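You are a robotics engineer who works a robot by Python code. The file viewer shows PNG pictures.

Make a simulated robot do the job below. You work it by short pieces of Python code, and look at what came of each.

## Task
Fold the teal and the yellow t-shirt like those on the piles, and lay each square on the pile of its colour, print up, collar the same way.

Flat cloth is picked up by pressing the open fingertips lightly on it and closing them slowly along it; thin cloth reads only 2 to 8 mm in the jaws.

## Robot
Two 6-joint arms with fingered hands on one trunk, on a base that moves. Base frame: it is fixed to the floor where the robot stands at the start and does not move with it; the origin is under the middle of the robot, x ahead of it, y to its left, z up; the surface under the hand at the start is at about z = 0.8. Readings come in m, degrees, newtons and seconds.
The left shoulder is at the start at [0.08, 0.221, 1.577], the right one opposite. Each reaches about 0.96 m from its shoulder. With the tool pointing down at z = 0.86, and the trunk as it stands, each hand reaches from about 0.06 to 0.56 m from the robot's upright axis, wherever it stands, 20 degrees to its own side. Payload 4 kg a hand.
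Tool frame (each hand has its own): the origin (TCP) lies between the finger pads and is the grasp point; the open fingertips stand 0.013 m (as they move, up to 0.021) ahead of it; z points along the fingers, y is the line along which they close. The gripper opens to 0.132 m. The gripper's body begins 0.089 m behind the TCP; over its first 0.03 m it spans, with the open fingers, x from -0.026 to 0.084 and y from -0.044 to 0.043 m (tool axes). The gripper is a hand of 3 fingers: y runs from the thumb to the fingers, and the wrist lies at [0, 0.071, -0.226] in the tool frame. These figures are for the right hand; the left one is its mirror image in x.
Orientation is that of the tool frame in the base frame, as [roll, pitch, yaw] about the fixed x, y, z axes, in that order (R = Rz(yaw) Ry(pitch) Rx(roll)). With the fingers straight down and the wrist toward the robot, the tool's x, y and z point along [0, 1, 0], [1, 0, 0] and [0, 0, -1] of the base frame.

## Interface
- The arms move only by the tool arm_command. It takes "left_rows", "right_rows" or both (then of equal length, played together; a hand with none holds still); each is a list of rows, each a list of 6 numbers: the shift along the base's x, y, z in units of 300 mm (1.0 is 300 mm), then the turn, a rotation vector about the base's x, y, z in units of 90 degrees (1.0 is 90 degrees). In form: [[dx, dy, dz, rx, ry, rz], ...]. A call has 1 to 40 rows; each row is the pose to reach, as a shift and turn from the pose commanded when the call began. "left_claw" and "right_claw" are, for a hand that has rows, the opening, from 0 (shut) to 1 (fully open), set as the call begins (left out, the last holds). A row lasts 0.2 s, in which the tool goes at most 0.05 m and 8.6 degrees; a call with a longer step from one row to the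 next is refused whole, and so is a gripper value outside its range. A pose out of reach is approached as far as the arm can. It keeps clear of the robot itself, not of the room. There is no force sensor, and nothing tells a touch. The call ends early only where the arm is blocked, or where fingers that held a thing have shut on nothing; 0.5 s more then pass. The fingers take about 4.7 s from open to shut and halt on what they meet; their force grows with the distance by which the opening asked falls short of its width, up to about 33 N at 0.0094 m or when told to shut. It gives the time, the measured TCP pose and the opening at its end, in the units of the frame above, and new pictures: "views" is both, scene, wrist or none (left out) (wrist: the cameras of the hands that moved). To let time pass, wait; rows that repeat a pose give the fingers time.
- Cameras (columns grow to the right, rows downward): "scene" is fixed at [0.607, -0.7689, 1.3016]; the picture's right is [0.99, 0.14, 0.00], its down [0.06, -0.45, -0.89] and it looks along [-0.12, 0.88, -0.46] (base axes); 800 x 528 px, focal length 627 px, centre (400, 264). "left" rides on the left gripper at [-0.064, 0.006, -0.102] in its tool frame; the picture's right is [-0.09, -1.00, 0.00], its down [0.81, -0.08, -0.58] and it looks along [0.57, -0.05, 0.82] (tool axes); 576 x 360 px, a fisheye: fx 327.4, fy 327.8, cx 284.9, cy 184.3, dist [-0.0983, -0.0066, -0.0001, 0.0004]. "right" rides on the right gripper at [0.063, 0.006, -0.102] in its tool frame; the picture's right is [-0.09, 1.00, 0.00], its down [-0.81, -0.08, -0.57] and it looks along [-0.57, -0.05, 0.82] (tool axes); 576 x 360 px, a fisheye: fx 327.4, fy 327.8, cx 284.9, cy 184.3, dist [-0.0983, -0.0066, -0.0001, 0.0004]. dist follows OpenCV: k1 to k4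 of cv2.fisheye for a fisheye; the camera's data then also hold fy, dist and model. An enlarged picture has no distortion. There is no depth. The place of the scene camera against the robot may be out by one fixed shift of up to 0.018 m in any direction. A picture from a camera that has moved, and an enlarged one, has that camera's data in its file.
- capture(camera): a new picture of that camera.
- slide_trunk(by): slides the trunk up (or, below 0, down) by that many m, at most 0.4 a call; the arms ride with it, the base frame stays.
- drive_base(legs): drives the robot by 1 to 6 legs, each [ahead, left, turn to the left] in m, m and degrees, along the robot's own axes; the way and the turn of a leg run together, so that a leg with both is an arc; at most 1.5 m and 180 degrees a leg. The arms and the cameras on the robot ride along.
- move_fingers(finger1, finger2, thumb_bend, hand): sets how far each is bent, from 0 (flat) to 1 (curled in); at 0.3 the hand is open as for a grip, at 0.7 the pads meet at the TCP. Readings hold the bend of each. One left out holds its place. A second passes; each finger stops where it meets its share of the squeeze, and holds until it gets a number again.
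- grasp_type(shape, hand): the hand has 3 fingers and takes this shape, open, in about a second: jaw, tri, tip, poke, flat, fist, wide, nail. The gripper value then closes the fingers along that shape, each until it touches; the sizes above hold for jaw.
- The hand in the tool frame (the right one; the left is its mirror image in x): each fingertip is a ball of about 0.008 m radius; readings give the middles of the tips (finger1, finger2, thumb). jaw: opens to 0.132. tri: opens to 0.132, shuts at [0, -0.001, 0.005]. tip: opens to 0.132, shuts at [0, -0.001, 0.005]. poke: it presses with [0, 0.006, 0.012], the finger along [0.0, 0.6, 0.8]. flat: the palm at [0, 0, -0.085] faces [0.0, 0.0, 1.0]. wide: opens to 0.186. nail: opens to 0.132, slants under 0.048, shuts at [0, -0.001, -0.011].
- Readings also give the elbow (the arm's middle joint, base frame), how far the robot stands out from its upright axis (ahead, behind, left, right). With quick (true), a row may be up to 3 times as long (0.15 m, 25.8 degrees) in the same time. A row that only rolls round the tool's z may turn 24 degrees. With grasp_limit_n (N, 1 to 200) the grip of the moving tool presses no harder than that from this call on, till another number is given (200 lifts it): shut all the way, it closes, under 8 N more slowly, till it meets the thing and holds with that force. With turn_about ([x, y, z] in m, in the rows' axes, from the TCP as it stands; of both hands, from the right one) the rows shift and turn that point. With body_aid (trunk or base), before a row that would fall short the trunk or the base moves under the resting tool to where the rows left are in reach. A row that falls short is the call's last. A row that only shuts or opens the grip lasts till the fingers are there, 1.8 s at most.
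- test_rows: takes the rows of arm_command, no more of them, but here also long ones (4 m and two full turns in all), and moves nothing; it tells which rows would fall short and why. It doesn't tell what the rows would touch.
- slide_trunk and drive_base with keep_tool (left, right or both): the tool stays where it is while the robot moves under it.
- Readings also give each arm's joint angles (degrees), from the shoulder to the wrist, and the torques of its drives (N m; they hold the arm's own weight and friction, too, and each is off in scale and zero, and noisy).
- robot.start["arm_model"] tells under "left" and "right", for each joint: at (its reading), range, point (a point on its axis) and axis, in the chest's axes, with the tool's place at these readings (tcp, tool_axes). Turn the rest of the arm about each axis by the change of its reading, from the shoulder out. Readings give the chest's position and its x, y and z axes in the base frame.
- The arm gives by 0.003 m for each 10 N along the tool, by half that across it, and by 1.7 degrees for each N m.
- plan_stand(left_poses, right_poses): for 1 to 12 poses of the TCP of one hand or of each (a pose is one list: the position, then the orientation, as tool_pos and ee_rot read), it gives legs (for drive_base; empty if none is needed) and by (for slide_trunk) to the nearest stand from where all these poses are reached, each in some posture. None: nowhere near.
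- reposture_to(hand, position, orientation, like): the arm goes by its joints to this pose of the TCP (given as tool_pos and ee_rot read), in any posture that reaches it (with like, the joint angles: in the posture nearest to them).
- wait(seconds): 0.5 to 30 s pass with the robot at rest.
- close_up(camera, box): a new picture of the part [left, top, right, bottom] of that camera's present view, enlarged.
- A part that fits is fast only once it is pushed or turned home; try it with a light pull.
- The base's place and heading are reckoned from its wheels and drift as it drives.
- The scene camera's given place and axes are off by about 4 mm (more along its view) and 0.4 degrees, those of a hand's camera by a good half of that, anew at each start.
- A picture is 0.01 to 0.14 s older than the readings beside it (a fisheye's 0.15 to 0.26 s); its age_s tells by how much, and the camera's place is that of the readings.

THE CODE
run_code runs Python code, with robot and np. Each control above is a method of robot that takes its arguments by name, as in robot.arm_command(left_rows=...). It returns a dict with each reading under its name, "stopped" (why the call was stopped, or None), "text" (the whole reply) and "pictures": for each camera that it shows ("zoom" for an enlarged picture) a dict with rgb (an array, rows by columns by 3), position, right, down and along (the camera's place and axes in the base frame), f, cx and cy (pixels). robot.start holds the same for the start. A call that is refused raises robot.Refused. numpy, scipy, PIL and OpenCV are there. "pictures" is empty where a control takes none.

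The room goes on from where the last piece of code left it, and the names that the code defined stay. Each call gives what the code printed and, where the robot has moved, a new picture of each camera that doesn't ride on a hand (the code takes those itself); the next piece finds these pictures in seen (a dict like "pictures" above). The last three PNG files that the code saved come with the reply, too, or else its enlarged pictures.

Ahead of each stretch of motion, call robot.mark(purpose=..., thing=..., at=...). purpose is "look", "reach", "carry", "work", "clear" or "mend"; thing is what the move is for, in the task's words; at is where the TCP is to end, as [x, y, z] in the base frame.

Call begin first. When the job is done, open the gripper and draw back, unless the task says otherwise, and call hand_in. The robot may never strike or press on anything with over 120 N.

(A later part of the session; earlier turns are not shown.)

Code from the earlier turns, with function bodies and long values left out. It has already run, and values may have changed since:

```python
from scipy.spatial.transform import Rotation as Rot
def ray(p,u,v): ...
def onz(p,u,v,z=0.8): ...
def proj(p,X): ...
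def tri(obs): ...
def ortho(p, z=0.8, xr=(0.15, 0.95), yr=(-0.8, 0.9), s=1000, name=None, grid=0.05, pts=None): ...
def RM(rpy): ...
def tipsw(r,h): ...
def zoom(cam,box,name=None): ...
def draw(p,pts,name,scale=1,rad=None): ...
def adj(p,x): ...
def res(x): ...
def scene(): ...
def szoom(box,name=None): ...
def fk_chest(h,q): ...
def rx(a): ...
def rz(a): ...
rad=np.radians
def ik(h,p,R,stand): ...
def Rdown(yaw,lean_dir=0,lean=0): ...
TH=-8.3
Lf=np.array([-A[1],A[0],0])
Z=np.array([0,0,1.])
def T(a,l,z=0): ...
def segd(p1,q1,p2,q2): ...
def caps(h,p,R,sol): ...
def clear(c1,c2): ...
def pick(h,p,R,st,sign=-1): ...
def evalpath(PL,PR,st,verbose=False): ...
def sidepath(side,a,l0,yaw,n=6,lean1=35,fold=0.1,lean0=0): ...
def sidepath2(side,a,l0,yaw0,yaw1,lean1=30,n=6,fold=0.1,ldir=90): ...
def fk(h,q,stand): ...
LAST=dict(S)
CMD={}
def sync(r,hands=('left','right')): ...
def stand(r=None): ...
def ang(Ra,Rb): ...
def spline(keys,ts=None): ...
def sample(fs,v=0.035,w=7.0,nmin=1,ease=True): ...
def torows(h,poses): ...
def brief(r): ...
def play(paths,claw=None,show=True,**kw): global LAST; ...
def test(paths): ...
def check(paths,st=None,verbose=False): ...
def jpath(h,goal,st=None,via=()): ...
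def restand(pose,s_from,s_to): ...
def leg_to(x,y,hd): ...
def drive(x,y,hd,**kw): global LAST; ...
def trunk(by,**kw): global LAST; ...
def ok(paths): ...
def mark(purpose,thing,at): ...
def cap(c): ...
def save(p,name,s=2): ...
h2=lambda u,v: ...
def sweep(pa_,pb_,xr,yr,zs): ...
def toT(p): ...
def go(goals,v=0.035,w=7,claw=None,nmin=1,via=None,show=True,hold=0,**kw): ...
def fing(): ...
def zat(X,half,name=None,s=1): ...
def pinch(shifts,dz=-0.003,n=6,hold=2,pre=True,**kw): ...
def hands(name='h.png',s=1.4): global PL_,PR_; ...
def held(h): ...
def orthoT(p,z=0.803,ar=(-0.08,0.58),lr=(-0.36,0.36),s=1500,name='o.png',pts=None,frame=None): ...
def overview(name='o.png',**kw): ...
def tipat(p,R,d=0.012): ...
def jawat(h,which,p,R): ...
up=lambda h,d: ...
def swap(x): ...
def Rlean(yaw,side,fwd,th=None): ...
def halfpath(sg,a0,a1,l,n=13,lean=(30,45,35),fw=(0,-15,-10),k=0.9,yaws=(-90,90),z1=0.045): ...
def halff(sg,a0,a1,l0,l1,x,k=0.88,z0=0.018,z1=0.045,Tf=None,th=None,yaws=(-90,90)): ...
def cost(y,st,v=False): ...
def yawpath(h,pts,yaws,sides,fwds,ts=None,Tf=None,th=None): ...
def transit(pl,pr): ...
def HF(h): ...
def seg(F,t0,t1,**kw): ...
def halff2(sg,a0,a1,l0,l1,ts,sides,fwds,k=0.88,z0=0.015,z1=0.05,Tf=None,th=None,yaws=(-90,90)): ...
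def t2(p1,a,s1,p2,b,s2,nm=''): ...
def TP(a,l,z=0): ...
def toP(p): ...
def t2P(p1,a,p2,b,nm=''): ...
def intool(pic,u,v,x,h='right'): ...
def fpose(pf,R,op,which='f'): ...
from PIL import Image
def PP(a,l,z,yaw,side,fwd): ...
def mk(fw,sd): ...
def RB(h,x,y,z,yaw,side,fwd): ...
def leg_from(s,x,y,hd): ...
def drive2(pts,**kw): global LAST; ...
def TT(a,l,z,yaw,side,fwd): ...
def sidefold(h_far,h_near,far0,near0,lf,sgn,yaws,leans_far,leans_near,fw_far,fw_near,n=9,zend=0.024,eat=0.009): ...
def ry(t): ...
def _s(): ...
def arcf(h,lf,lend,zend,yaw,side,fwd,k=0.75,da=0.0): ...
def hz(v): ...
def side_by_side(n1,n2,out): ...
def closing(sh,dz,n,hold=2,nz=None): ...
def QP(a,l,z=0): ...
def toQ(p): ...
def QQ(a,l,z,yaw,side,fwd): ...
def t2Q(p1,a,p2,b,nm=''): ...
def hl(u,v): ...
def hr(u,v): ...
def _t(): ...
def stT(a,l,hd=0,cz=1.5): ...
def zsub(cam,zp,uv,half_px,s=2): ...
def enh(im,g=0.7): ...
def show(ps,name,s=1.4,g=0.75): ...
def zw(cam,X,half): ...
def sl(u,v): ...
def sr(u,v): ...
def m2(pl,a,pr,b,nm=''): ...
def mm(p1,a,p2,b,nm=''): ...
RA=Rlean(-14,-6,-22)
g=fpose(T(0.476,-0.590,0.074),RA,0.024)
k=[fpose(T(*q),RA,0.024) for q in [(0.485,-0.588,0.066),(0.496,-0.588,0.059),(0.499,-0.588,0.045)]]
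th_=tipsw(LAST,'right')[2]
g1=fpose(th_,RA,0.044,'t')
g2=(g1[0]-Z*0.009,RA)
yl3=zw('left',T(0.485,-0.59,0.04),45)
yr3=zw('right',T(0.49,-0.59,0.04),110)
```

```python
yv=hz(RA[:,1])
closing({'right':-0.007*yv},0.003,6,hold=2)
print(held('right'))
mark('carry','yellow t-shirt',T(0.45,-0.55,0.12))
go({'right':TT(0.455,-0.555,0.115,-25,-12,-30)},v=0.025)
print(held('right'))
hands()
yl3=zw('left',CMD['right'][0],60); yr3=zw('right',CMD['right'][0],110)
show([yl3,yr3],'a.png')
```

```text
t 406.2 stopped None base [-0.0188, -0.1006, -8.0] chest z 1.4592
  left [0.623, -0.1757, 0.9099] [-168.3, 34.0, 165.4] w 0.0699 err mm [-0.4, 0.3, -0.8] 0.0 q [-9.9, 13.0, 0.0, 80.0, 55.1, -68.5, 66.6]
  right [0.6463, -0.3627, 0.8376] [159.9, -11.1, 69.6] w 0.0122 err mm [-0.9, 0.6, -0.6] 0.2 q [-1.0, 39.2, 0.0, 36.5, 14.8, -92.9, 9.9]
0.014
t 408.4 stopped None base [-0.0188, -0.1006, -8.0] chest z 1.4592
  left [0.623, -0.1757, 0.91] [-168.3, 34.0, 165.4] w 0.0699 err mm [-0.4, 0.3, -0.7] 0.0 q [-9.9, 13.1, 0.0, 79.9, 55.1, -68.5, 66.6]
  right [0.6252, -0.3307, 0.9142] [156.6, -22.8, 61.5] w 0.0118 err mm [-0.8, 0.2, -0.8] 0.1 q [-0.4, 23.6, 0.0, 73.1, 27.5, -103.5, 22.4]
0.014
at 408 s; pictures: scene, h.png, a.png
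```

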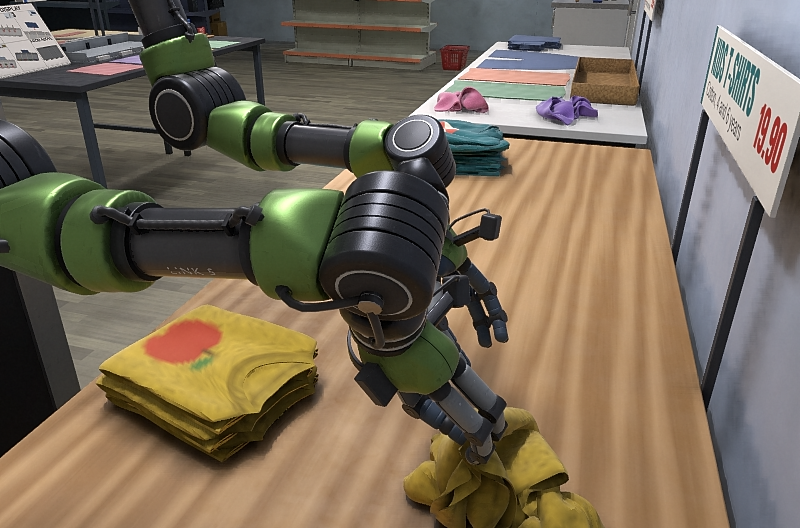

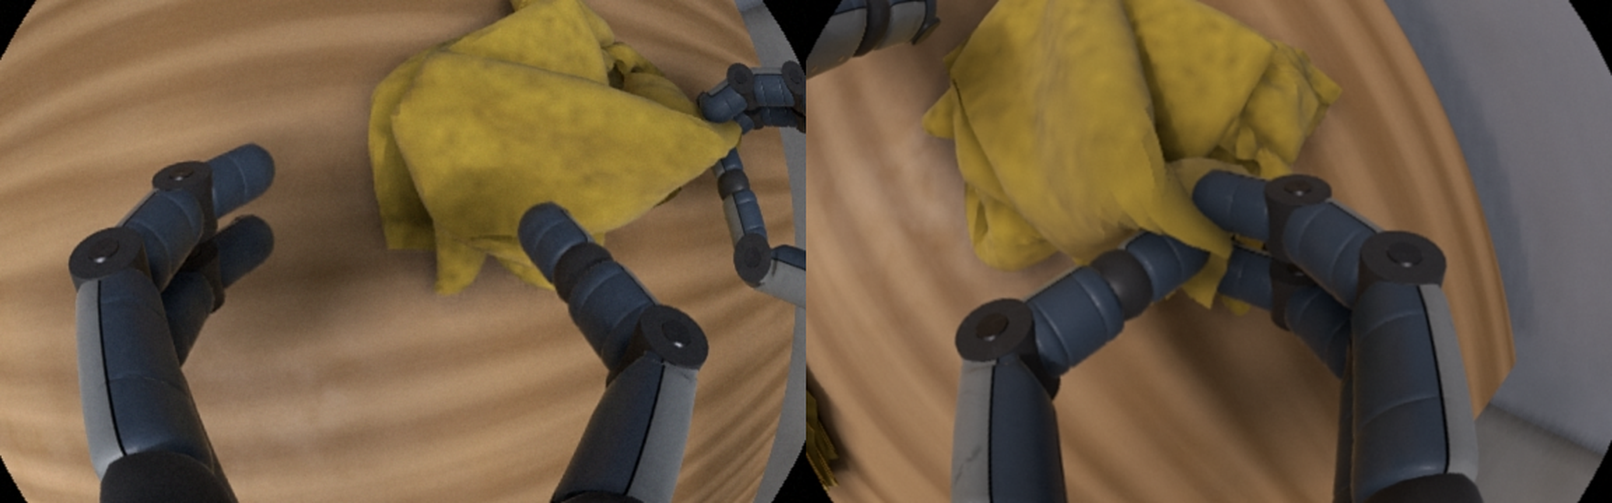

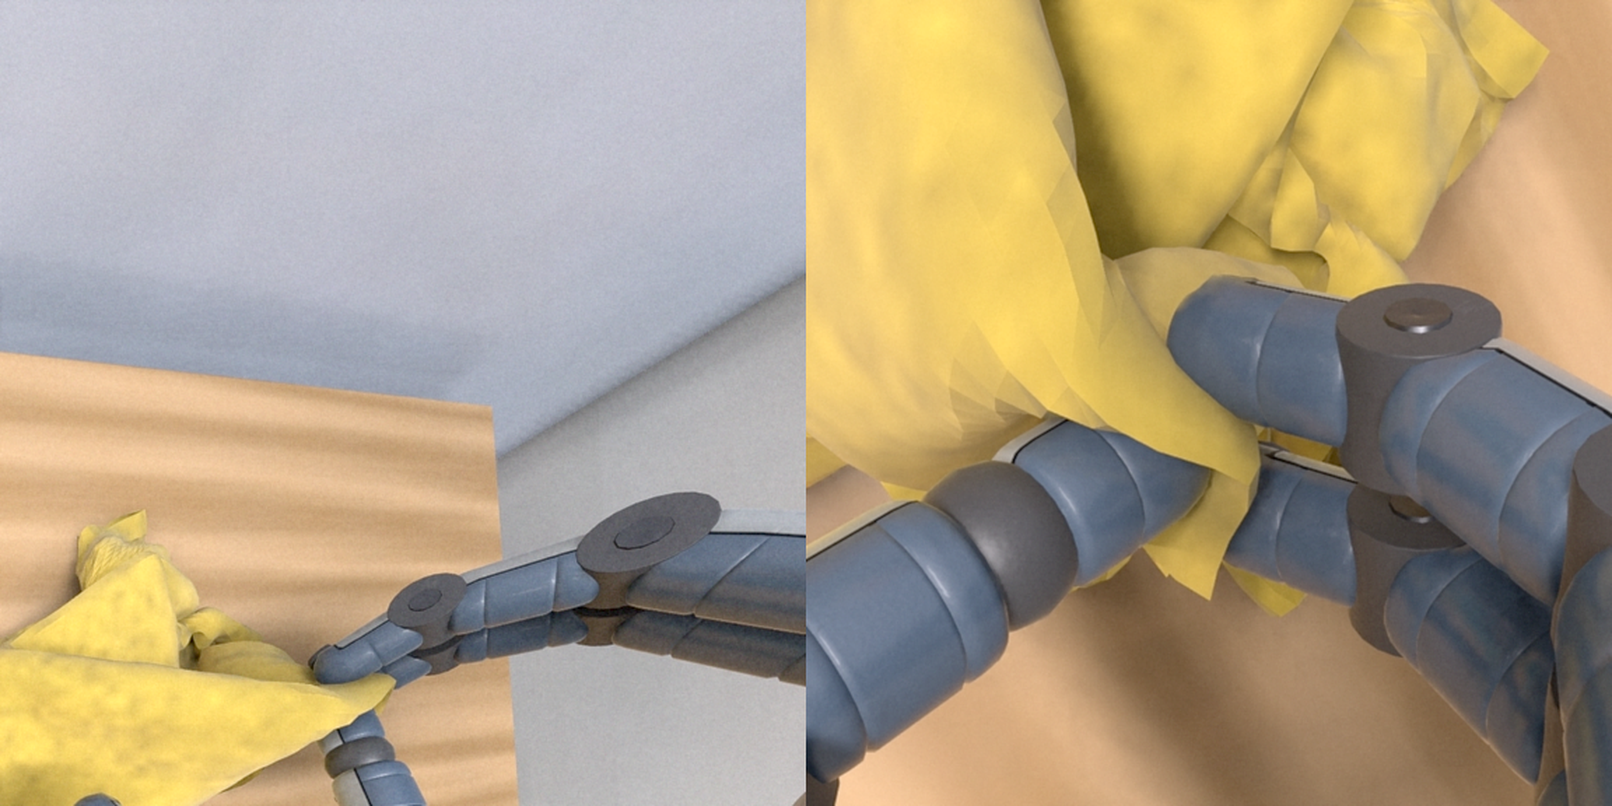

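```python
def Rpt(h,az,el,roll=0,th=None):
    th=TH if th is None else th
    d=np.array([np.cos(rad(el))*np.cos(rad(az+th)),np.cos(rad(el))*np.sin(rad(az+th)),np.sin(rad(el))])
    up=np.array([-np.sin(rad(el))*np.cos(rad(az+th)),-np.sin(rad(el))*np.sin(rad(az+th)),np.cos(rad(el))])
    x=up if h=='right' else -up
    R=np.stack([x,np.cross(d,x),d],1)
    return R@Rot.from_rotvec([0,0,rad(roll)]).as_matrix()
st=stand()
gR=(T(0.41,-0.54,0.42),Rpt('right',20,-25))
for gl in [(T(0.20,-0.24,0.30),Rpt('left',-45,-15)),(T(0.24,-0.22,0.26),Rpt('left',-50,-15)),(T(0.26,-0.24,0.22),Rpt('left',-55,-10))]:
    pa=sample({'left':spline([CMD['left'],gl]),'right':spline([CMD['right'],(T(0.44,-0.54,0.25),Rlean(-52,-15,-45)),gR])},0.035,7)
    print(len(pa['left']),check(pa),ok(pa))
```

```text
left hand would fall short: row 10, 11 (row 10: joint 5 at its end (1 is at the shoulder); short by 0.019 m and 3.0 degrees; the last pose is in reach with the trunk moved by -0.25 m; with body_aid the robot looks for a place from which the rows are in reach)
left fingertips at the last pose, as now bent (base frame): [[0.457, 0.037, 1.11], [0.455, 0.043, 1.087], [0.386, -0.011, 1.098]]
right fingertips at the last pose, as now bent (base frame): [[0.591, -0.315, 1.229], [0.582, -0.318, 1.207], [0.581, -0.304, 1.219]]
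11 (np.float64(-8.0), np.float64(0.093), np.float64(7.7)) False
left hand would fall short: row 9, 10, 11 (row 9: joint 5 at its end (1 is at the shoulder); short by 0.005 m and 1.0 degrees; the last pose is in reach with the trunk moved by -0.3 m; with body_aid the robot looks for a place from which the rows are in reach)
left fingertips at the last pose, as now bent (base frame): [[0.501, 0.048, 1.07], [0.5, 0.054, 1.047], [0.426, 0.006, 1.058]]
right fingertips at the last pose, as now bent (base frame): [[0.591, -0.315, 1.229], [0.582, -0.318, 1.207], [0.581, -0.304, 1.219]]
11 (np.float64(-10.8), np.float64(0.094), np.float64(6.9)) False
left hand would fall short: row 10, 11 (row 10: joint 5 at its end (1 is at the shoulder); short by 0.024 m and 5.0 degrees; the last pose is in reach with the trunk moved by -0.35 m; with body_aid the robot looks for a place from which the rows are in reach)
left fingertips at the last pose, as now bent (base frame): [[0.519, 0.022, 1.031], [0.519, 0.027, 1.007], [0.441, -0.014, 1.019]]
right fingertips at the last pose, as now bent (base frame): [[0.591, -0.315, 1.229], [0.582, -0.318, 1.207], [0.581, -0.304, 1.219]]
11 (np.float64(-9.6), np.float64(0.093), np.float64(7.3)) False
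at 408 s; pictures: scene
```

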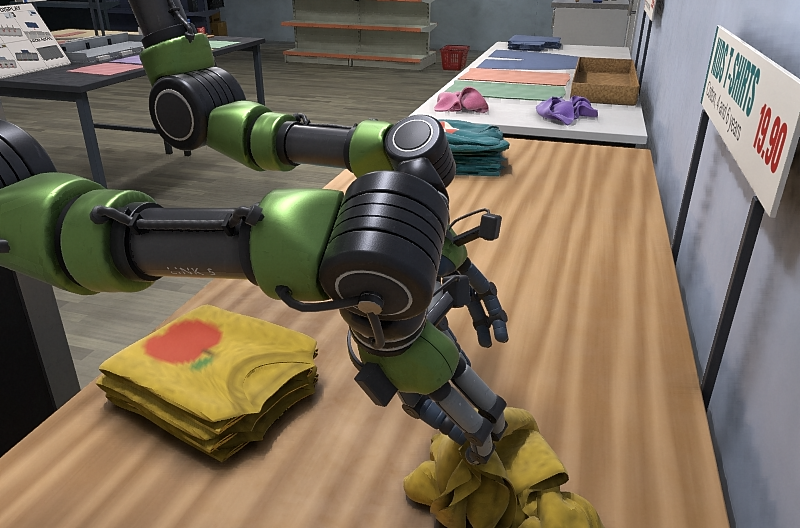

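```python
for pos in [(0.22,-0.24,0.28),(0.28,-0.22,0.26)]:
  for az in (-25,-35,-45):
    print(pos,az,[(el,ro,float(evalpath([(T(*pos),Rpt('left',az,el,ro))],None,st)[0])) for el in (-15,-30) for ro in (-30,0,30)])
print(evalpath(None,[gR],st,True))
```

```text
(0.22, -0.24, 0.28) -25 [(-15, -30, 24.3), (-15, 0, 15.4), (-15, 30, 13.0), (-30, -30, 15.9), (-30, 0, 11.3), (-30, 30, 2.8)]
(0.22, -0.24, 0.28) -35 [(-15, -30, 12.8), (-15, 0, 3.9), (-15, 30, 1.8), (-30, -30, 13.4), (-30, 0, 0.5), (-30, 30, -6.6)]
(0.22, -0.24, 0.28) -45 [(-15, -30, 3.1), (-15, 0, -5.7), (-15, 30, -7.5), (-30, -30, 3.5), (-30, 0, -8.6), (-30, 30, -14.8)]
(0.28, -0.22, 0.26) -25 [(-15, -30, 27.5), (-15, 0, 18.3), (-15, 30, 15.2), (-30, -30, 26.4), (-30, 0, 13.4), (-30, 30, 4.6)]
(0.28, -0.22, 0.26) -35 [(-15, -30, 15.7), (-15, 0, 6.9), (-15, 30, 4.7), (-30, -30, 15.9), (-30, 0, 3.0), (-30, 30, -4.1)]
(0.28, -0.22, 0.26) -45 [(-15, -30, 5.4), (-15, 0, -3.0), (-15, 30, -4.3), (-30, -30, 5.7), (-30, 0, -6.3), (-30, 30, -11.8)]
0 {'right': [6, 11, 124, 62, -89, 66]} 1
(np.float64(22.9), 1, 0)
at 408 s; pictures: none, as the robot has not moved
```

```python
gl=(T(0.24,-0.25,0.27),Rpt('left',-32,-22,-15))
pa=sample({'left':spline([CMD['left'],gl]),'right':spline([CMD['right'],(T(0.44,-0.54,0.25),Rlean(-52,-15,-45)),gR])},0.03,7)
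print(check(pa)); assert ok(pa)
mark('carry','yellow t-shirt',T(0.41,-0.54,0.52))
play(pa)
trunk(0.10)
print(held('right'))
hands()
```

```text
(np.float64(12.0), np.float64(0.092), np.float64(6.9))
t 411.3 stopped None base [-0.0188, -0.1006, -8.0] chest z 1.4592
  left [0.4573, 0.0022, 1.0698] [-147.4, 63.7, 175.5] w 0.0699 err mm [-0.0, 0.3, -0.2] 0.3 q [27.5, -19.1, 0.0, 123.0, 84.5, -99.8, 38.1]
  right [0.5832, -0.3094, 1.219] [180.0, -64.9, 11.6] w 0.0103 err mm [-0.5, 0.2, -1.0] 0.1 q [6.0, 10.7, 0.0, 124.9, 61.5, -89.3, 66.1]
t 413.1 stopped None base [-0.0188, -0.1006, -8.0] chest z 1.5584
  left [0.4575, 0.0018, 1.1685] [-147.3, 63.6, 175.6] w 0.0699 err mm [0.0, 0.0, 0.0] 0.0 q [27.4, -19.0, 0.0, 122.9, 84.5, -99.8, 38.1]
  right [0.5833, -0.3098, 1.3176] [180.0, -64.9, 11.5] w 0.0103 err mm [0.0, 0.0, 0.0] 0.0 q [6.1, 10.7, 0.0, 124.8, 61.5, -89.2, 65.9]
0.0126
at 413 s; pictures: scene, h.png
```

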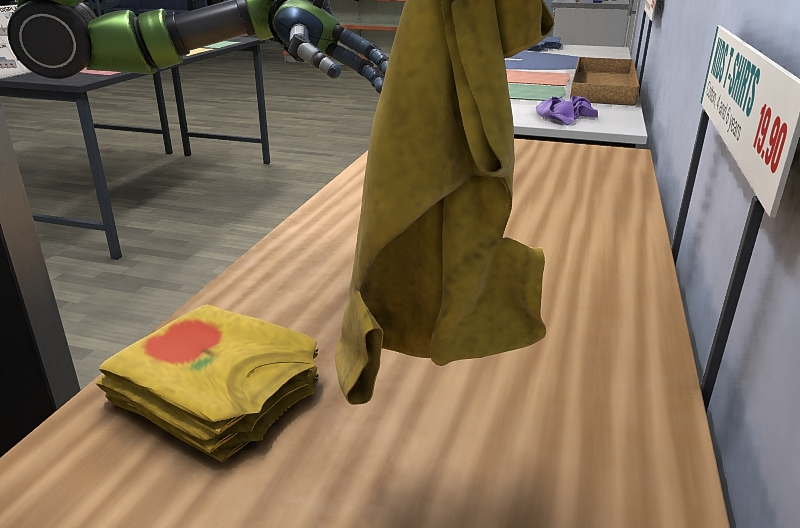

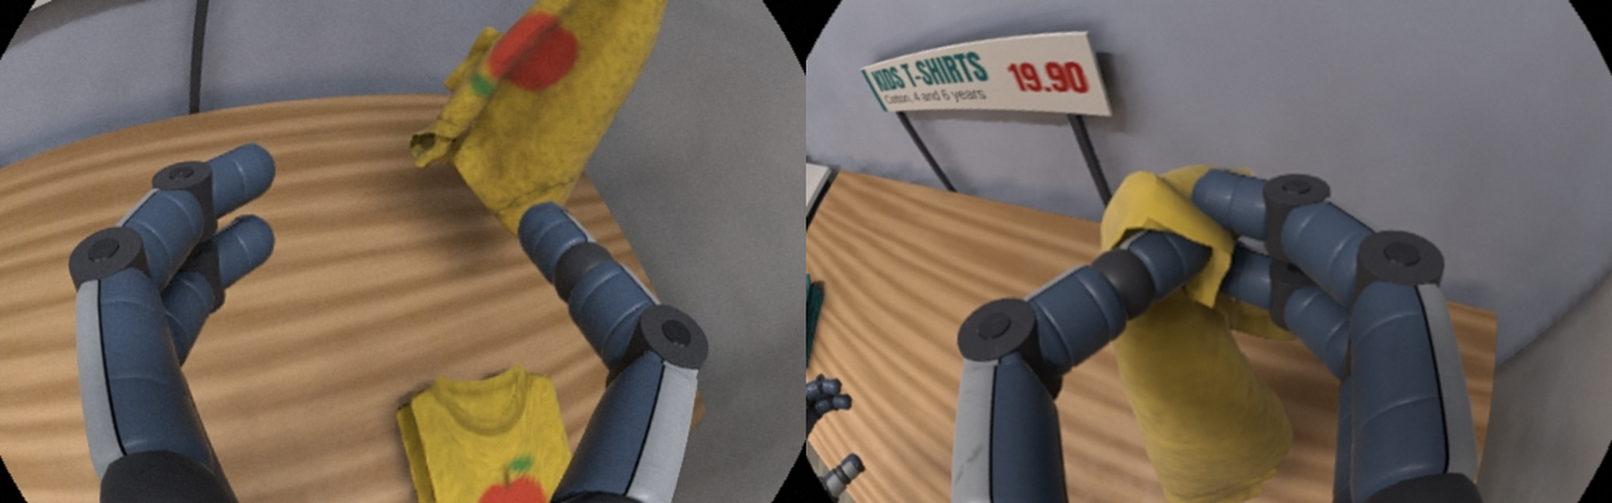

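```python
z1_=szoom([300,0,600,200]); z2_=szoom([300,190,620,410])
Image.fromarray(np.vstack([enh(z1_['rgb'],0.65),enh(z2_['rgb'],0.65)])).save('a.png')
z3_=zoom('left',[280,0,490,190]); z4_=zoom('right',[180,110,400,350])
show([z3_,z4_],'b.png')
ps=cap('scene')
for uv in [(358,403),(545,335),(440,363),(550,25),(490,175)]:
    d=ray(ps,*uv); o=np.array(ps['position']); t=(T(0,-0.54)-o)@Lf/(d@Lf); print(uv,toT(o+t*d))
```

```text
(358, 403) [ 0.3409 -0.54    0.1164]
(545, 335) [ 0.5063 -0.54    0.226 ]
(440, 363) [ 0.4197 -0.54    0.1799]
(550, 25) [ 0.484  -0.54    0.4637]
(490, 175) [ 0.4519 -0.54    0.3577]
at 416 s; pictures: a.png, b.png
```

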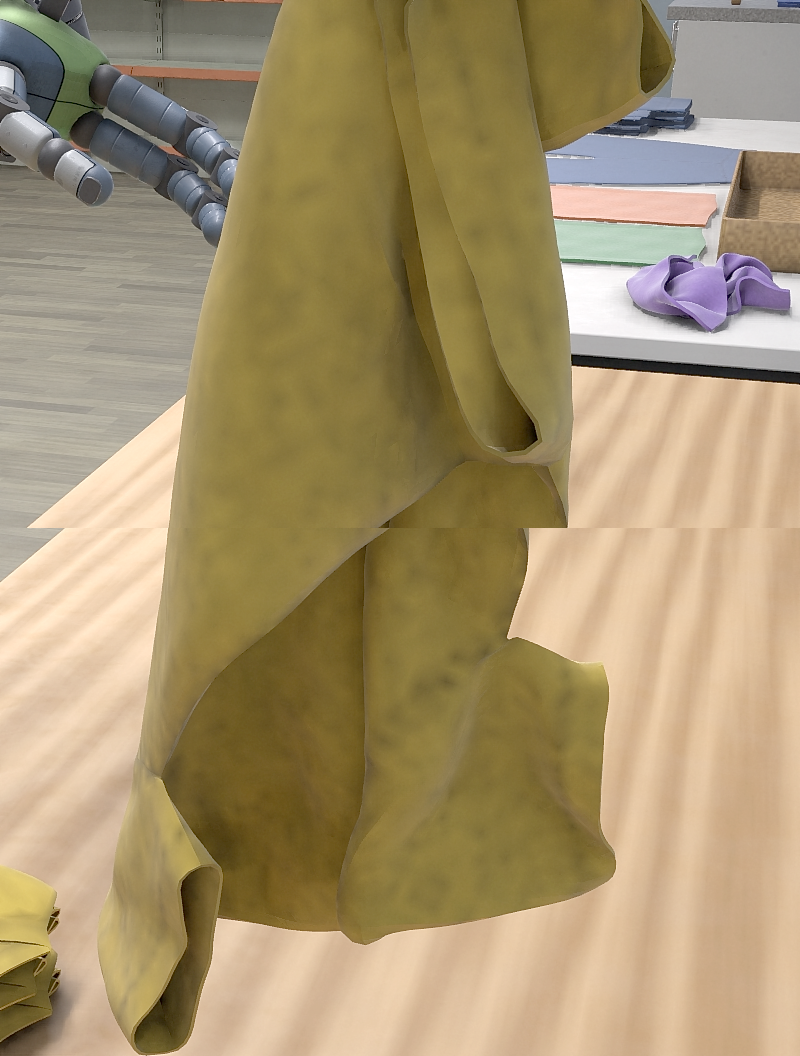

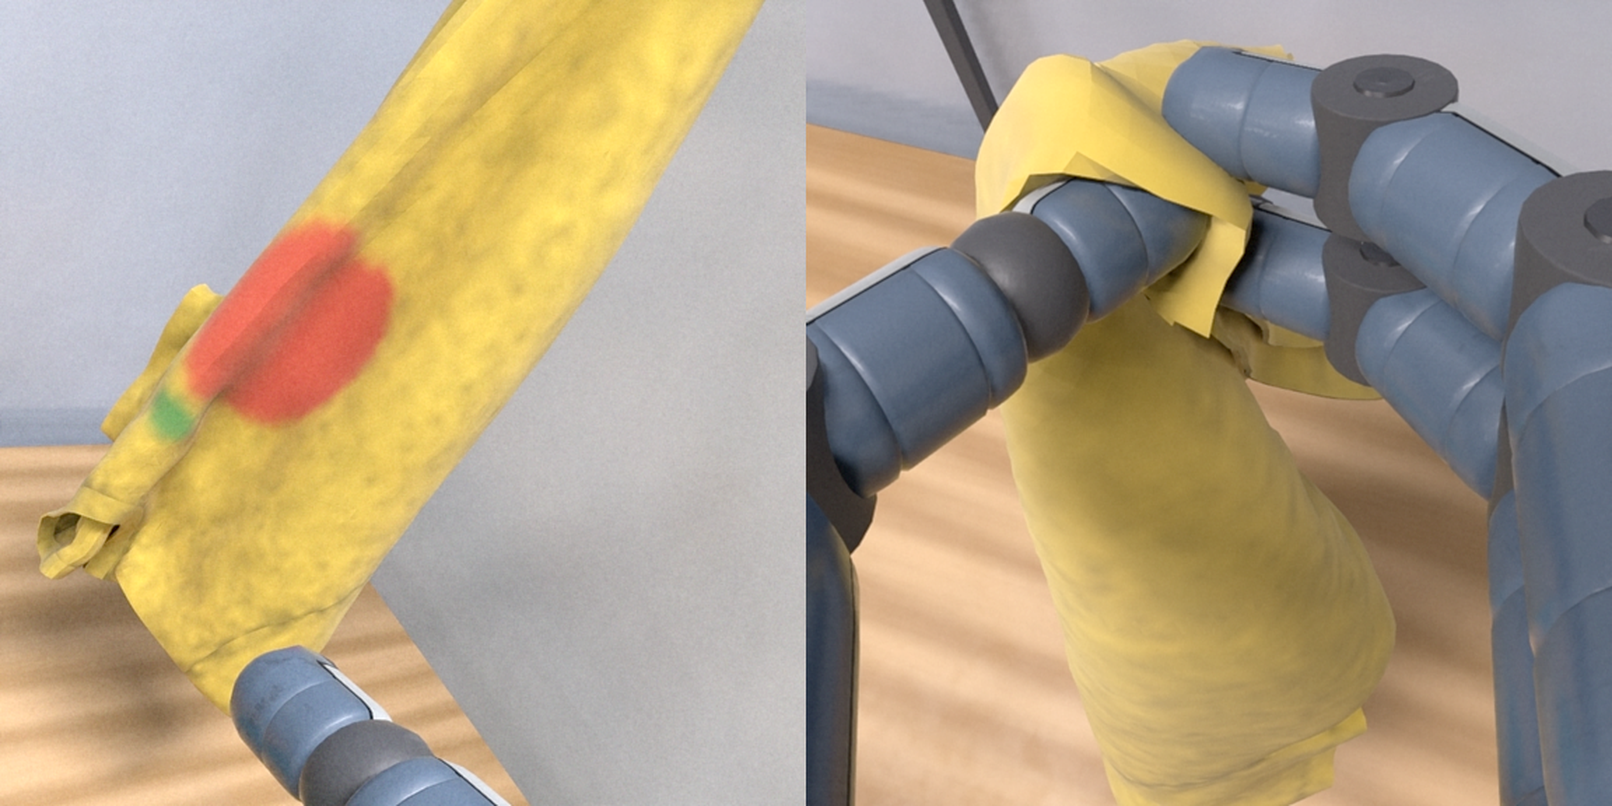

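```python
st2=stT(-0.33,0.10,0,stand()[3])
def rel(pose,s0,s1):
    Rr=rz(rad(s1[2]-s0[2])); p=Rr@(pose[0]-np.array([s0[0],s0[1],0]))+np.array([s1[0],s1[1],0]); return (p,Rr@pose[1])
r0=rel(CMD['right'],stand(),st2); l0=rel(CMD['left'],stand(),st2); print(toT(r0[0]),toT(l0[0]))
def laypaths(r0,l0):
    fr=spline([r0,(T(0.17,-0.06,0.44),Rpt('right',14,-32)),(T(0.14,0.0,0.31),Rpt('right',10,-42)),(T(0.20,0.07,0.18),Rpt('right',8,-48)),(T(0.33,0.07,0.09),Rpt('right',10,-45))])
    fl=spline([l0,(T(0.13,0.31,0.30),Rlean(75,28,-42)),(T(0.16,0.27,0.20),Rlean(72,24,-32))])
    return sample({'left':fl,'right':fr},0.032,7)
pa=laypaths(r0,l0); print(len(pa['left']),check(pa,st2,True))
```

```text
[ 0.2954 -0.0234  0.5176] [0.1274 0.2677 0.3685]
0 {'left': [28, -18, 122, 84, -101, 39], 'right': [6, 9, 126, 61, -89, 66]} 0.297
1 {'left': [29, -18, 122, 83, -102, 40], 'right': [8, 4, 130, 62, -91, 66]} 0.299
2 {'left': [29, -17, 121, 82, -103, 41], 'right': [10, 0, 134, 62, -91, 66]} 0.295
3 {'left': [30, -16, 121, 81, -104, 42], 'right': [11, -5, 136, 61, -92, 65]} 0.285
4 {'left': [30, -16, 120, 80, -105, 44], 'right': [12, -10, 138, 61, -91, 63]} 0.275
5 {'left': [31, -15, 119, 79, -106, 45], 'right': [11, -15, 139, 59, -89, 62]} 0.271
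6 {'left': [31, -14, 119, 78, -107, 46], 'right': [9, -18, 138, 56, -85, 61]} 0.273
7 {'left': [31, -14, 118, 76, -107, 47], 'right': [5, -21, 136, 53, -81, 62]} 0.276
8 {'left': [31, -13, 117, 75, -107, 47], 'right': [0, -22, 133, 50, -76, 63]} 0.261
9 {'left': [30, -13, 116, 74, -107, 48], 'right': [-4, -22, 130, 48, -71, 65]} 0.244
10 {'left': [29, -12, 115, 73, -107, 48], 'right': [-9, -21, 125, 45, -67, 67]} 0.228
11 {'left': [29, -12, 114, 72, -107, 48], 'right': [-12, -19, 120, 44, -63, 69]} 0.212
12 {'left': [28, -11, 112, 71, -106, 48], 'right': [-15, -16, 115, 43, -59, 71]} 0.197
13 {'left': [27, -11, 111, 70, -105, 47], 'right': [-17, -14, 109, 42, -56, 71]} 0.176
14 {'left': [25, -10, 109, 69, -104, 47], 'right': [-18, -10, 102, 43, -53, 70]} 0.158
15 {'left': [24, -10, 108, 67, -103, 47], 'right': [-18, -6, 95, 45, -51, 66]} 0.144
16 {'left': [23, -9, 106, 66, -102, 46], 'right': [-17, -2, 87, 48, -49, 61]} 0.136
17 {'left': [21, -9, 104, 65, -101, 46], 'right': [-16, 2, 79, 52, -47, 55]} 0.133
18 {'left': [20, -8, 102, 65, -100, 46], 'right': [-14, 7, 70, 56, -46, 48]} 0.134
19 {'left': [18, -8, 101, 64, -98, 46], 'right': [-13, 12, 59, 61, -45, 40]} 0.138
20 {'left': [17, -7, 100, 63, -98, 46], 'right': [-12, 16, 53, 64, -44, 35]} 0.142
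21 (np.float64(7.8), np.float64(0.133), np.float64(10.4))
at 416 s; pictures: none, as the robot has not moved
```

```python
mark('carry','yellow t-shirt',T(0.33,0.07,0.09))
drive2([st2[:3]])
print(held('right'))
def laypaths(r0,l0):
    fr=spline([r0,(T(0.19,-0.06,0.43),Rpt('right',14,-32)),(T(0.15,0.0,0.31),Rpt('right',10,-42)),(T(0.21,0.065,0.18),Rpt('right',8,-48)),(T(0.33,0.07,0.09),Rpt('right',10,-45))])
    fl=spline([l0,(T(0.13,0.31,0.30),Rlean(75,28,-42)),(T(0.16,0.27,0.20),Rlean(72,24,-32))])
    return sample({'left':fl,'right':fr},0.03,7)
pa=laypaths(CMD['right'],CMD['left']); print(check(pa)); assert ok(pa)
play(pa,claw={'left':0.04}); print(held('right'))
hands()
ys=zat(T(0.2,0.03,0.02),150,'a.png',1.6)
```

```text
legs [[-0.112, 0.52, -0.3]]
t 420.1 stopped None base [-0.0559, 0.441, -8.1] chest z 1.5582
  left [0.4191, 0.543, 1.1694] [-147.2, 63.7, 175.7] w 0.0699 err mm [0.0, 0.0, 0.0] 0.0 q [27.6, -19.1, 0.0, 123.1, 84.5, -99.9, 38.2]
  right [0.545, 0.2315, 1.3191] [179.8, -64.9, 11.7] w 0.0103 err mm [0.0, 0.0, 0.0] 0.0 q [6.0, 10.8, 0.0, 124.9, 61.5, -89.3, 66.1]
0.0126
(np.float64(9.6), np.float64(0.136), np.float64(9.9))
t 425.3 stopped None base [-0.0559, 0.441, -8.1] chest z 1.5582
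  left [0.4528, 0.5273, 1.0002] [-165.1, 37.5, 158.7] w 0.0395 err mm [-0.4, -0.7, 0.2] 0.2 q [15.1, -7.9, 0.0, 100.6, 62.9, -95.8, 46.8]
  right [0.5917, 0.304, 0.8899] [179.9, -44.9, 1.8] w 0.0099 err mm [-0.9, -1.6, -0.1] 0.1 q [-10.3, 14.5, 0.0, 55.2, 63.4, -45.3, 36.1]
0.0126
at 425 s; pictures: scene, h.png, a.png
```

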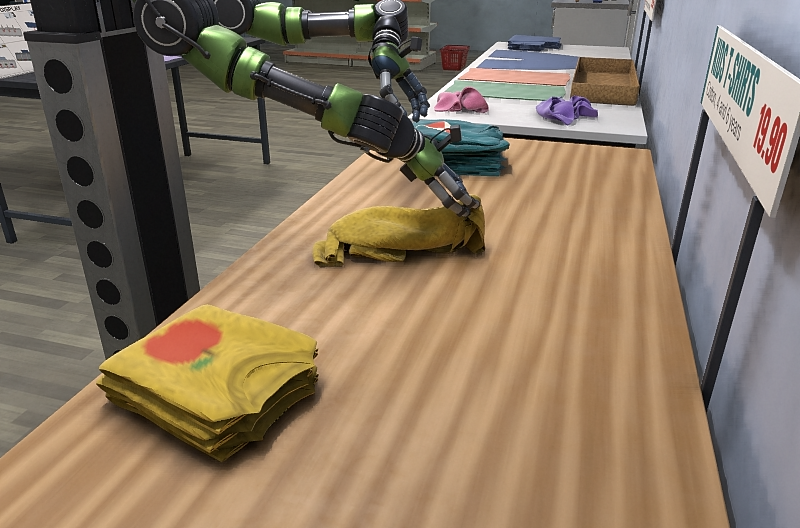

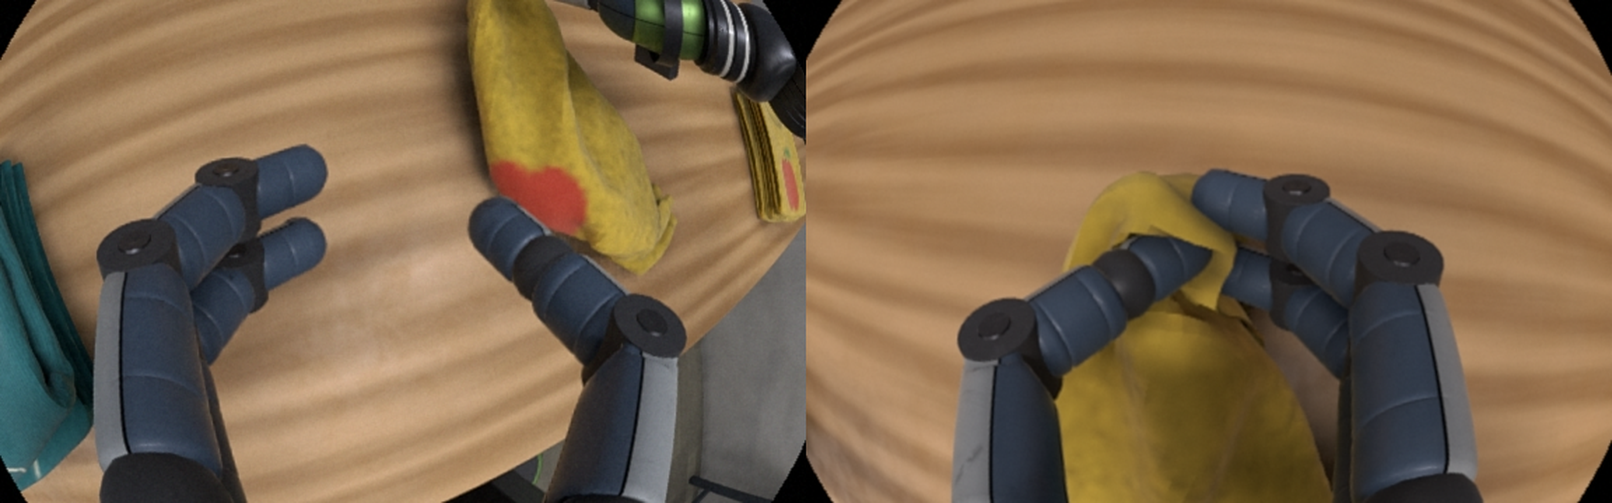

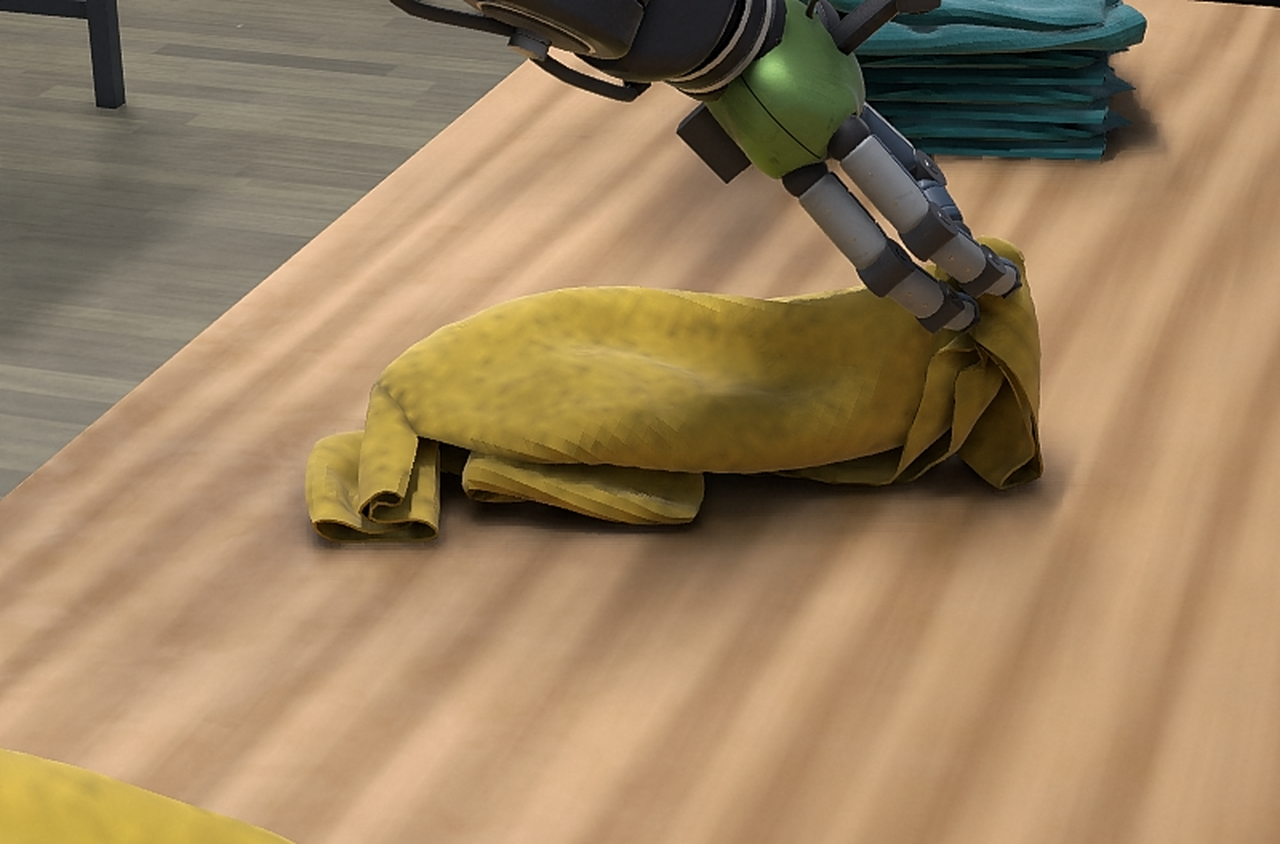

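```python
ys=zat(T(0.29,0.04,0.03),67,'a.png',1.6)
def rollp():
    fr=spline([CMD['right'],(T(0.31,0.15,0.12),Rpt('right',20,-45)),(T(0.28,0.23,0.09),Rpt('right',28,-48)),(T(0.26,0.28,0.035),Rpt('right',32,-50))])
    fl=spline([CMD['left'],(T(0.10,0.42,0.23),Rlean(72,22,-30))])
    return sample({'left':fl,'right':fr},0.025,7)
pa=rollp(); print(check(pa,None,True))
```

```text
0 {'left': [16, -8, 100, 63, -97, 46], 'right': [-11, 15, 55, 63, -46, 36]} 0.14
1 {'left': [19, -8, 101, 63, -100, 46], 'right': [-13, 15, 58, 62, -48, 38]} 0.137
2 {'left': [21, -8, 101, 63, -102, 45], 'right': [-15, 15, 59, 61, -49, 39]} 0.134
3 {'left': [24, -8, 102, 63, -104, 45], 'right': [-17, 15, 60, 60, -50, 40]} 0.13
4 {'left': [26, -8, 102, 62, -107, 44], 'right': [-19, 16, 58, 60, -50, 40]} 0.124
5 {'left': [28, -7, 103, 62, -109, 44], 'right': [-21, 17, 56, 60, -50, 39]} 0.119
6 {'left': [30, -7, 103, 62, -111, 43], 'right': [-23, 19, 52, 61, -50, 38]} 0.115
7 {'left': [32, -7, 103, 62, -113, 43], 'right': [-25, 21, 47, 63, -48, 35]} 0.112
8 {'left': [35, -6, 103, 62, -116, 42], 'right': [-27, 24, 39, 66, -47, 31]} 0.114
9 {'left': [37, -6, 103, 61, -118, 42], 'right': [-29, 30, 26, 72, -44, 22]} 0.12
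10 right unreachable
(-99, -1, 999)
at 425 s; pictures: a.png
```

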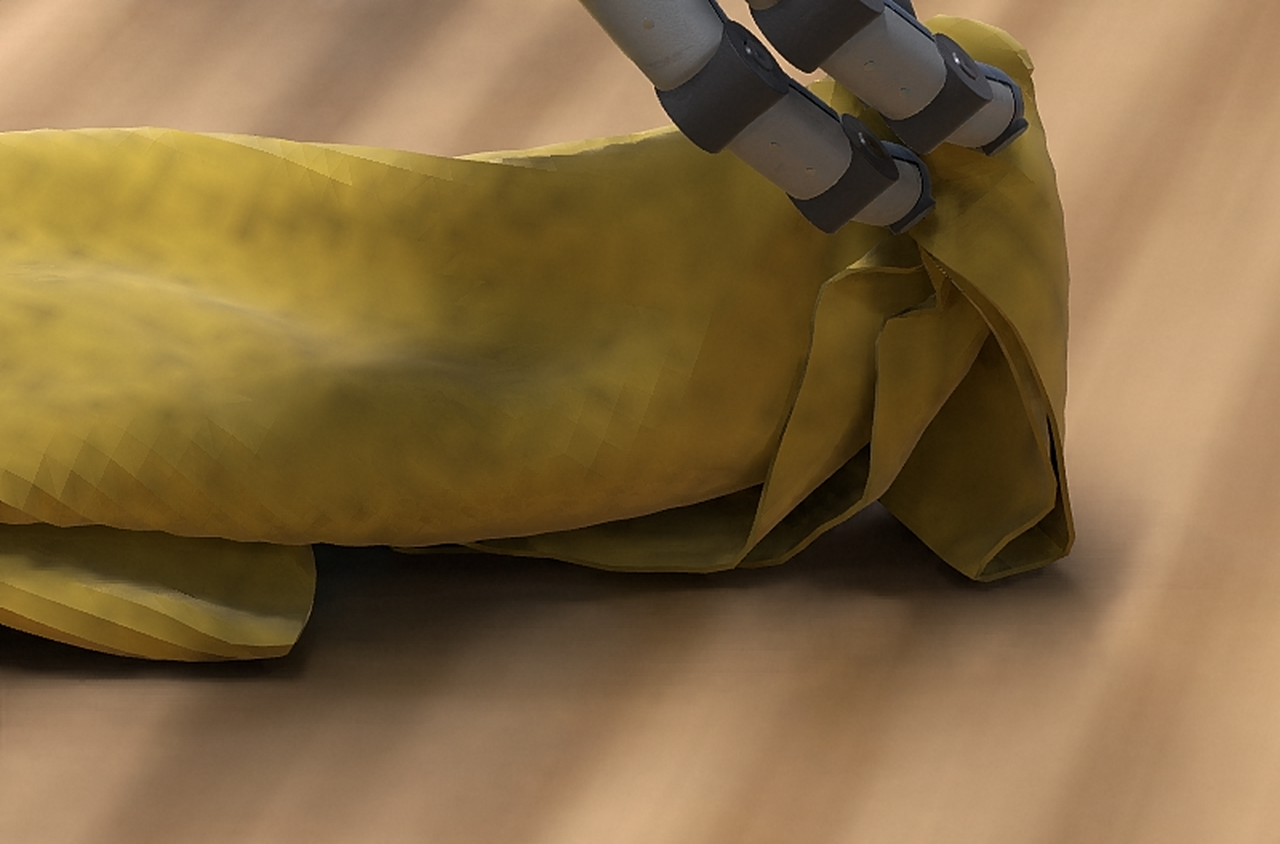

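```python
mark('work','yellow t-shirt',T(0.27,0.26,0.05))
trunk(-0.09,keep_tool='both')
def rollp():
    fr=spline([CMD['right'],(T(0.315,0.15,0.125),Rpt('right',20,-45)),(T(0.29,0.22,0.11),Rpt('right',28,-48)),(T(0.27,0.27,0.07),Rpt('right',32,-50))])
    fl=spline([CMD['left'],(T(0.12,0.42,0.23),Rlean(66,26,-26))])
    return sample({'left':fl,'right':fr},0.025,7)
pa=rollp(); print(check(pa)); assert ok(pa)
play(pa); print(held('right'))
hands()
ys=zat(T(0.2,0.1,0.02),120,'a.png',1.6)
```

```text
t 427.6 stopped None base [-0.0559, 0.441, -8.1] chest z 1.4698
  left [0.4535, 0.5272, 1.0009] [-165.1, 37.5, 158.7] w 0.0395 err mm [0.0, 0.0, 0.0] 0.0 q [15.0, -6.8, 0.0, 114.5, 65.1, -102.4, 60.4]
  right [0.5921, 0.3045, 0.89] [180.0, -45.2, 1.7] w 0.0099 err mm [0.0, 0.0, 0.0] 0.0 q [-10.4, 9.4, 0.0, 77.6, 51.3, -54.6, 54.7]
(np.float64(-16.9), np.float64(0.117), np.float64(4.5))
left hand would fall short: row 6, 7, 8, 9, 10, 11 (row 6: joint 5 at its end (1 is at the shoulder); short by 0.015 m and 1.0 degrees; no clear posture reaches the last pose from here; it does with the base 0.0 m ahead and 0.2 to the left; it does with the tool turned by [22.0, -12.0, 17.0] degrees about the base axes; with body_aid the robot looks for a place from which the rows are in reach)
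left fingertips at the last pose, as now bent (base frame): [[0.461, 0.697, 1.026], [0.444, 0.706, 1.013], [0.419, 0.657, 1.032]]
right fingertips at the last pose, as now bent (base frame): [[0.575, 0.51, 0.875], [0.559, 0.502, 0.86], [0.56, 0.516, 0.871]]
Traceback (most recent call last):
  File "code213", line 7, in <module>
    pa=rollp(); print(check(pa)); assert ok(pa)
                                         ~~^^^^
AssertionError
at 428 s; pictures: scene
```

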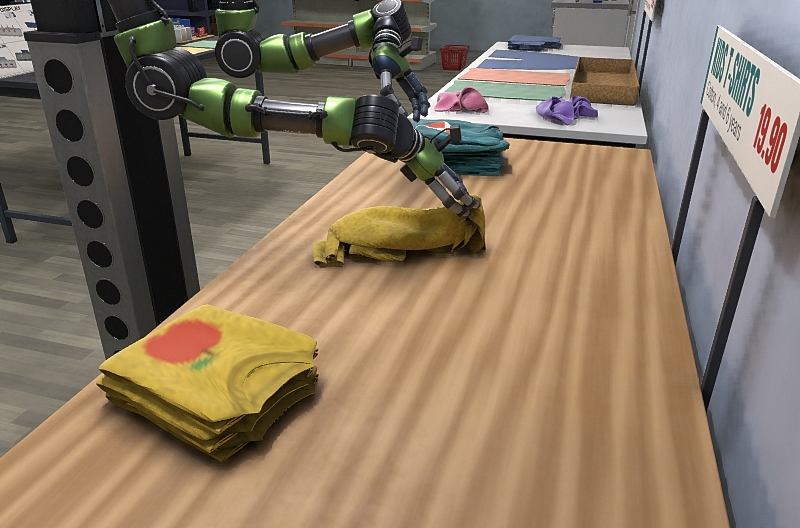

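```python
def rollp(gl):
    fr=spline([CMD['right'],(T(0.315,0.15,0.125),Rpt('right',20,-45)),(T(0.29,0.22,0.11),Rpt('right',28,-48)),(T(0.27,0.27,0.07),Rpt('right',32,-50))])
    fl=spline([CMD['left'],gl])
    return sample({'left':fl,'right':fr},0.025,7)
for gl in [(T(0.14,0.39,0.21),Rlean(80,8,-36)),(T(0.16,0.40,0.21),Rlean(85,5,-35))]:
    pa=rollp(gl); c=check(pa); print(c)
    if c[0]>5 and c[1]>0.04: break
assert c[0]>5 and ok(pa)
play(pa); print(held('right'))
hands()
ys=zat(T(0.2,0.1,0.02),120,'a.png',1.6)
```

```text
(np.float64(7.5), np.float64(0.088), np.float64(4.5))
t 431.2 stopped None base [-0.0559, 0.441, -8.1] chest z 1.4698
  left [0.4506, 0.6502, 1.0089] [-177.9, 36.8, 162.3] w 0.0395 err mm [-0.2, 0.5, -1.1] 0.2 q [30.0, -8.7, 0.0, 121.0, 57.1, -107.8, 56.8]
  right [0.562, 0.5125, 0.8699] [-179.9, -39.8, 23.7] w 0.0099 err mm [-0.1, 0.3, -0.1] 0.2 q [-29.1, 19.6, 0.0, 62.5, 52.2, -57.5, 52.5]
0.0113
at 431 s; pictures: scene, h.png, a.png
```

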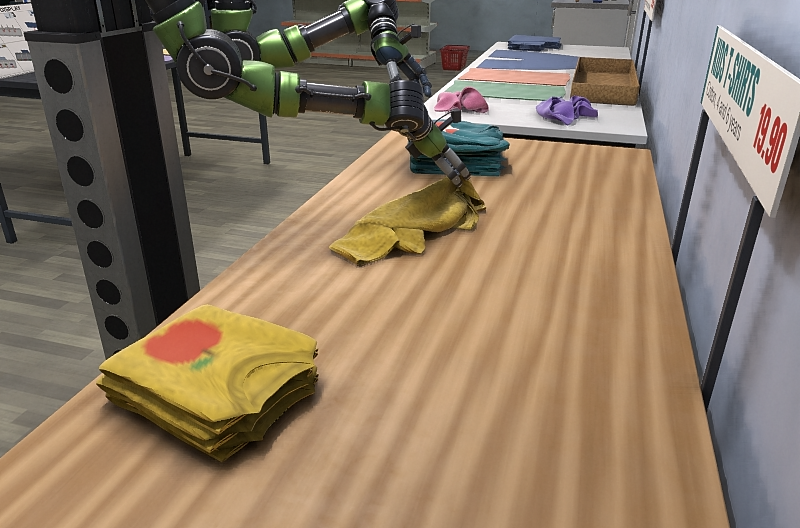

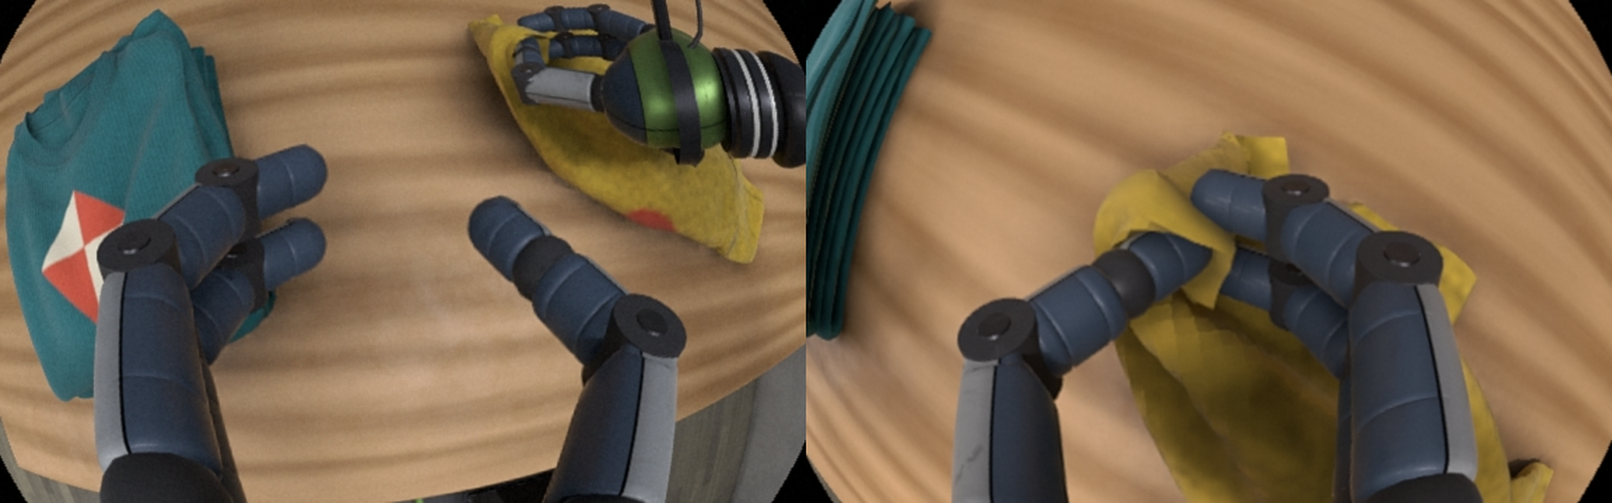

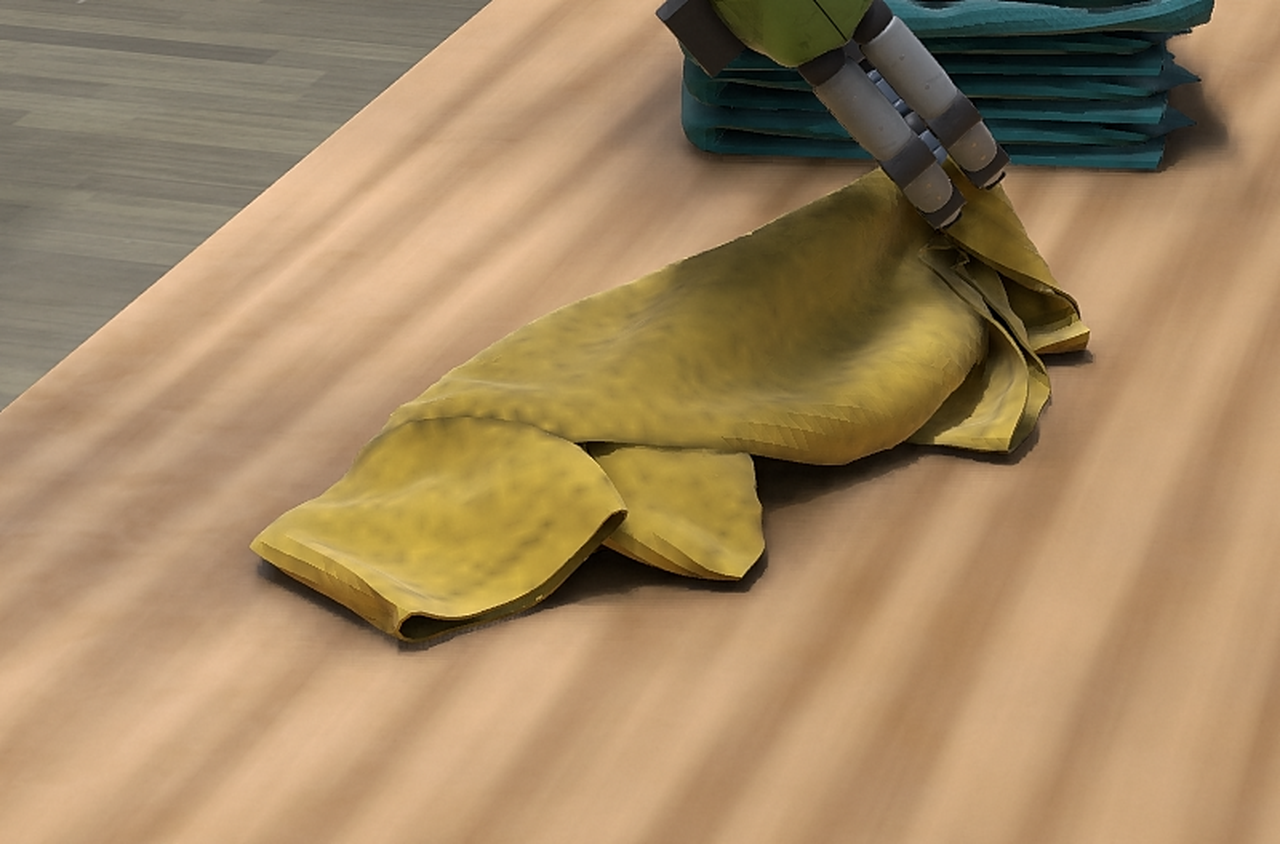

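```python
print(toT(onz(ys,1010/1.6,450/1.6,0.803)),toT(onz(ys,910/1.6,440/1.6,0.803)),toT(onz(ys,1088/1.6,345/1.6,0.805)))
ys2=zat(T(0.28,0.2,0.02),45); Image.fromarray(enh(ys2['rgb'],0.6)).resize((1600,1056),Image.LANCZOS).save('a.png')
yr4=zoom('right',[250,60,500,310]); yl4=zoom('left',[320,0,500,150]); show([yl4,yr4],'b.png')
```

```text
[0.3283 0.1543 0.003 ] [0.2904 0.1526 0.003 ] [0.3398 0.2614 0.005 ]
at 431 s; pictures: a.png, b.png
```

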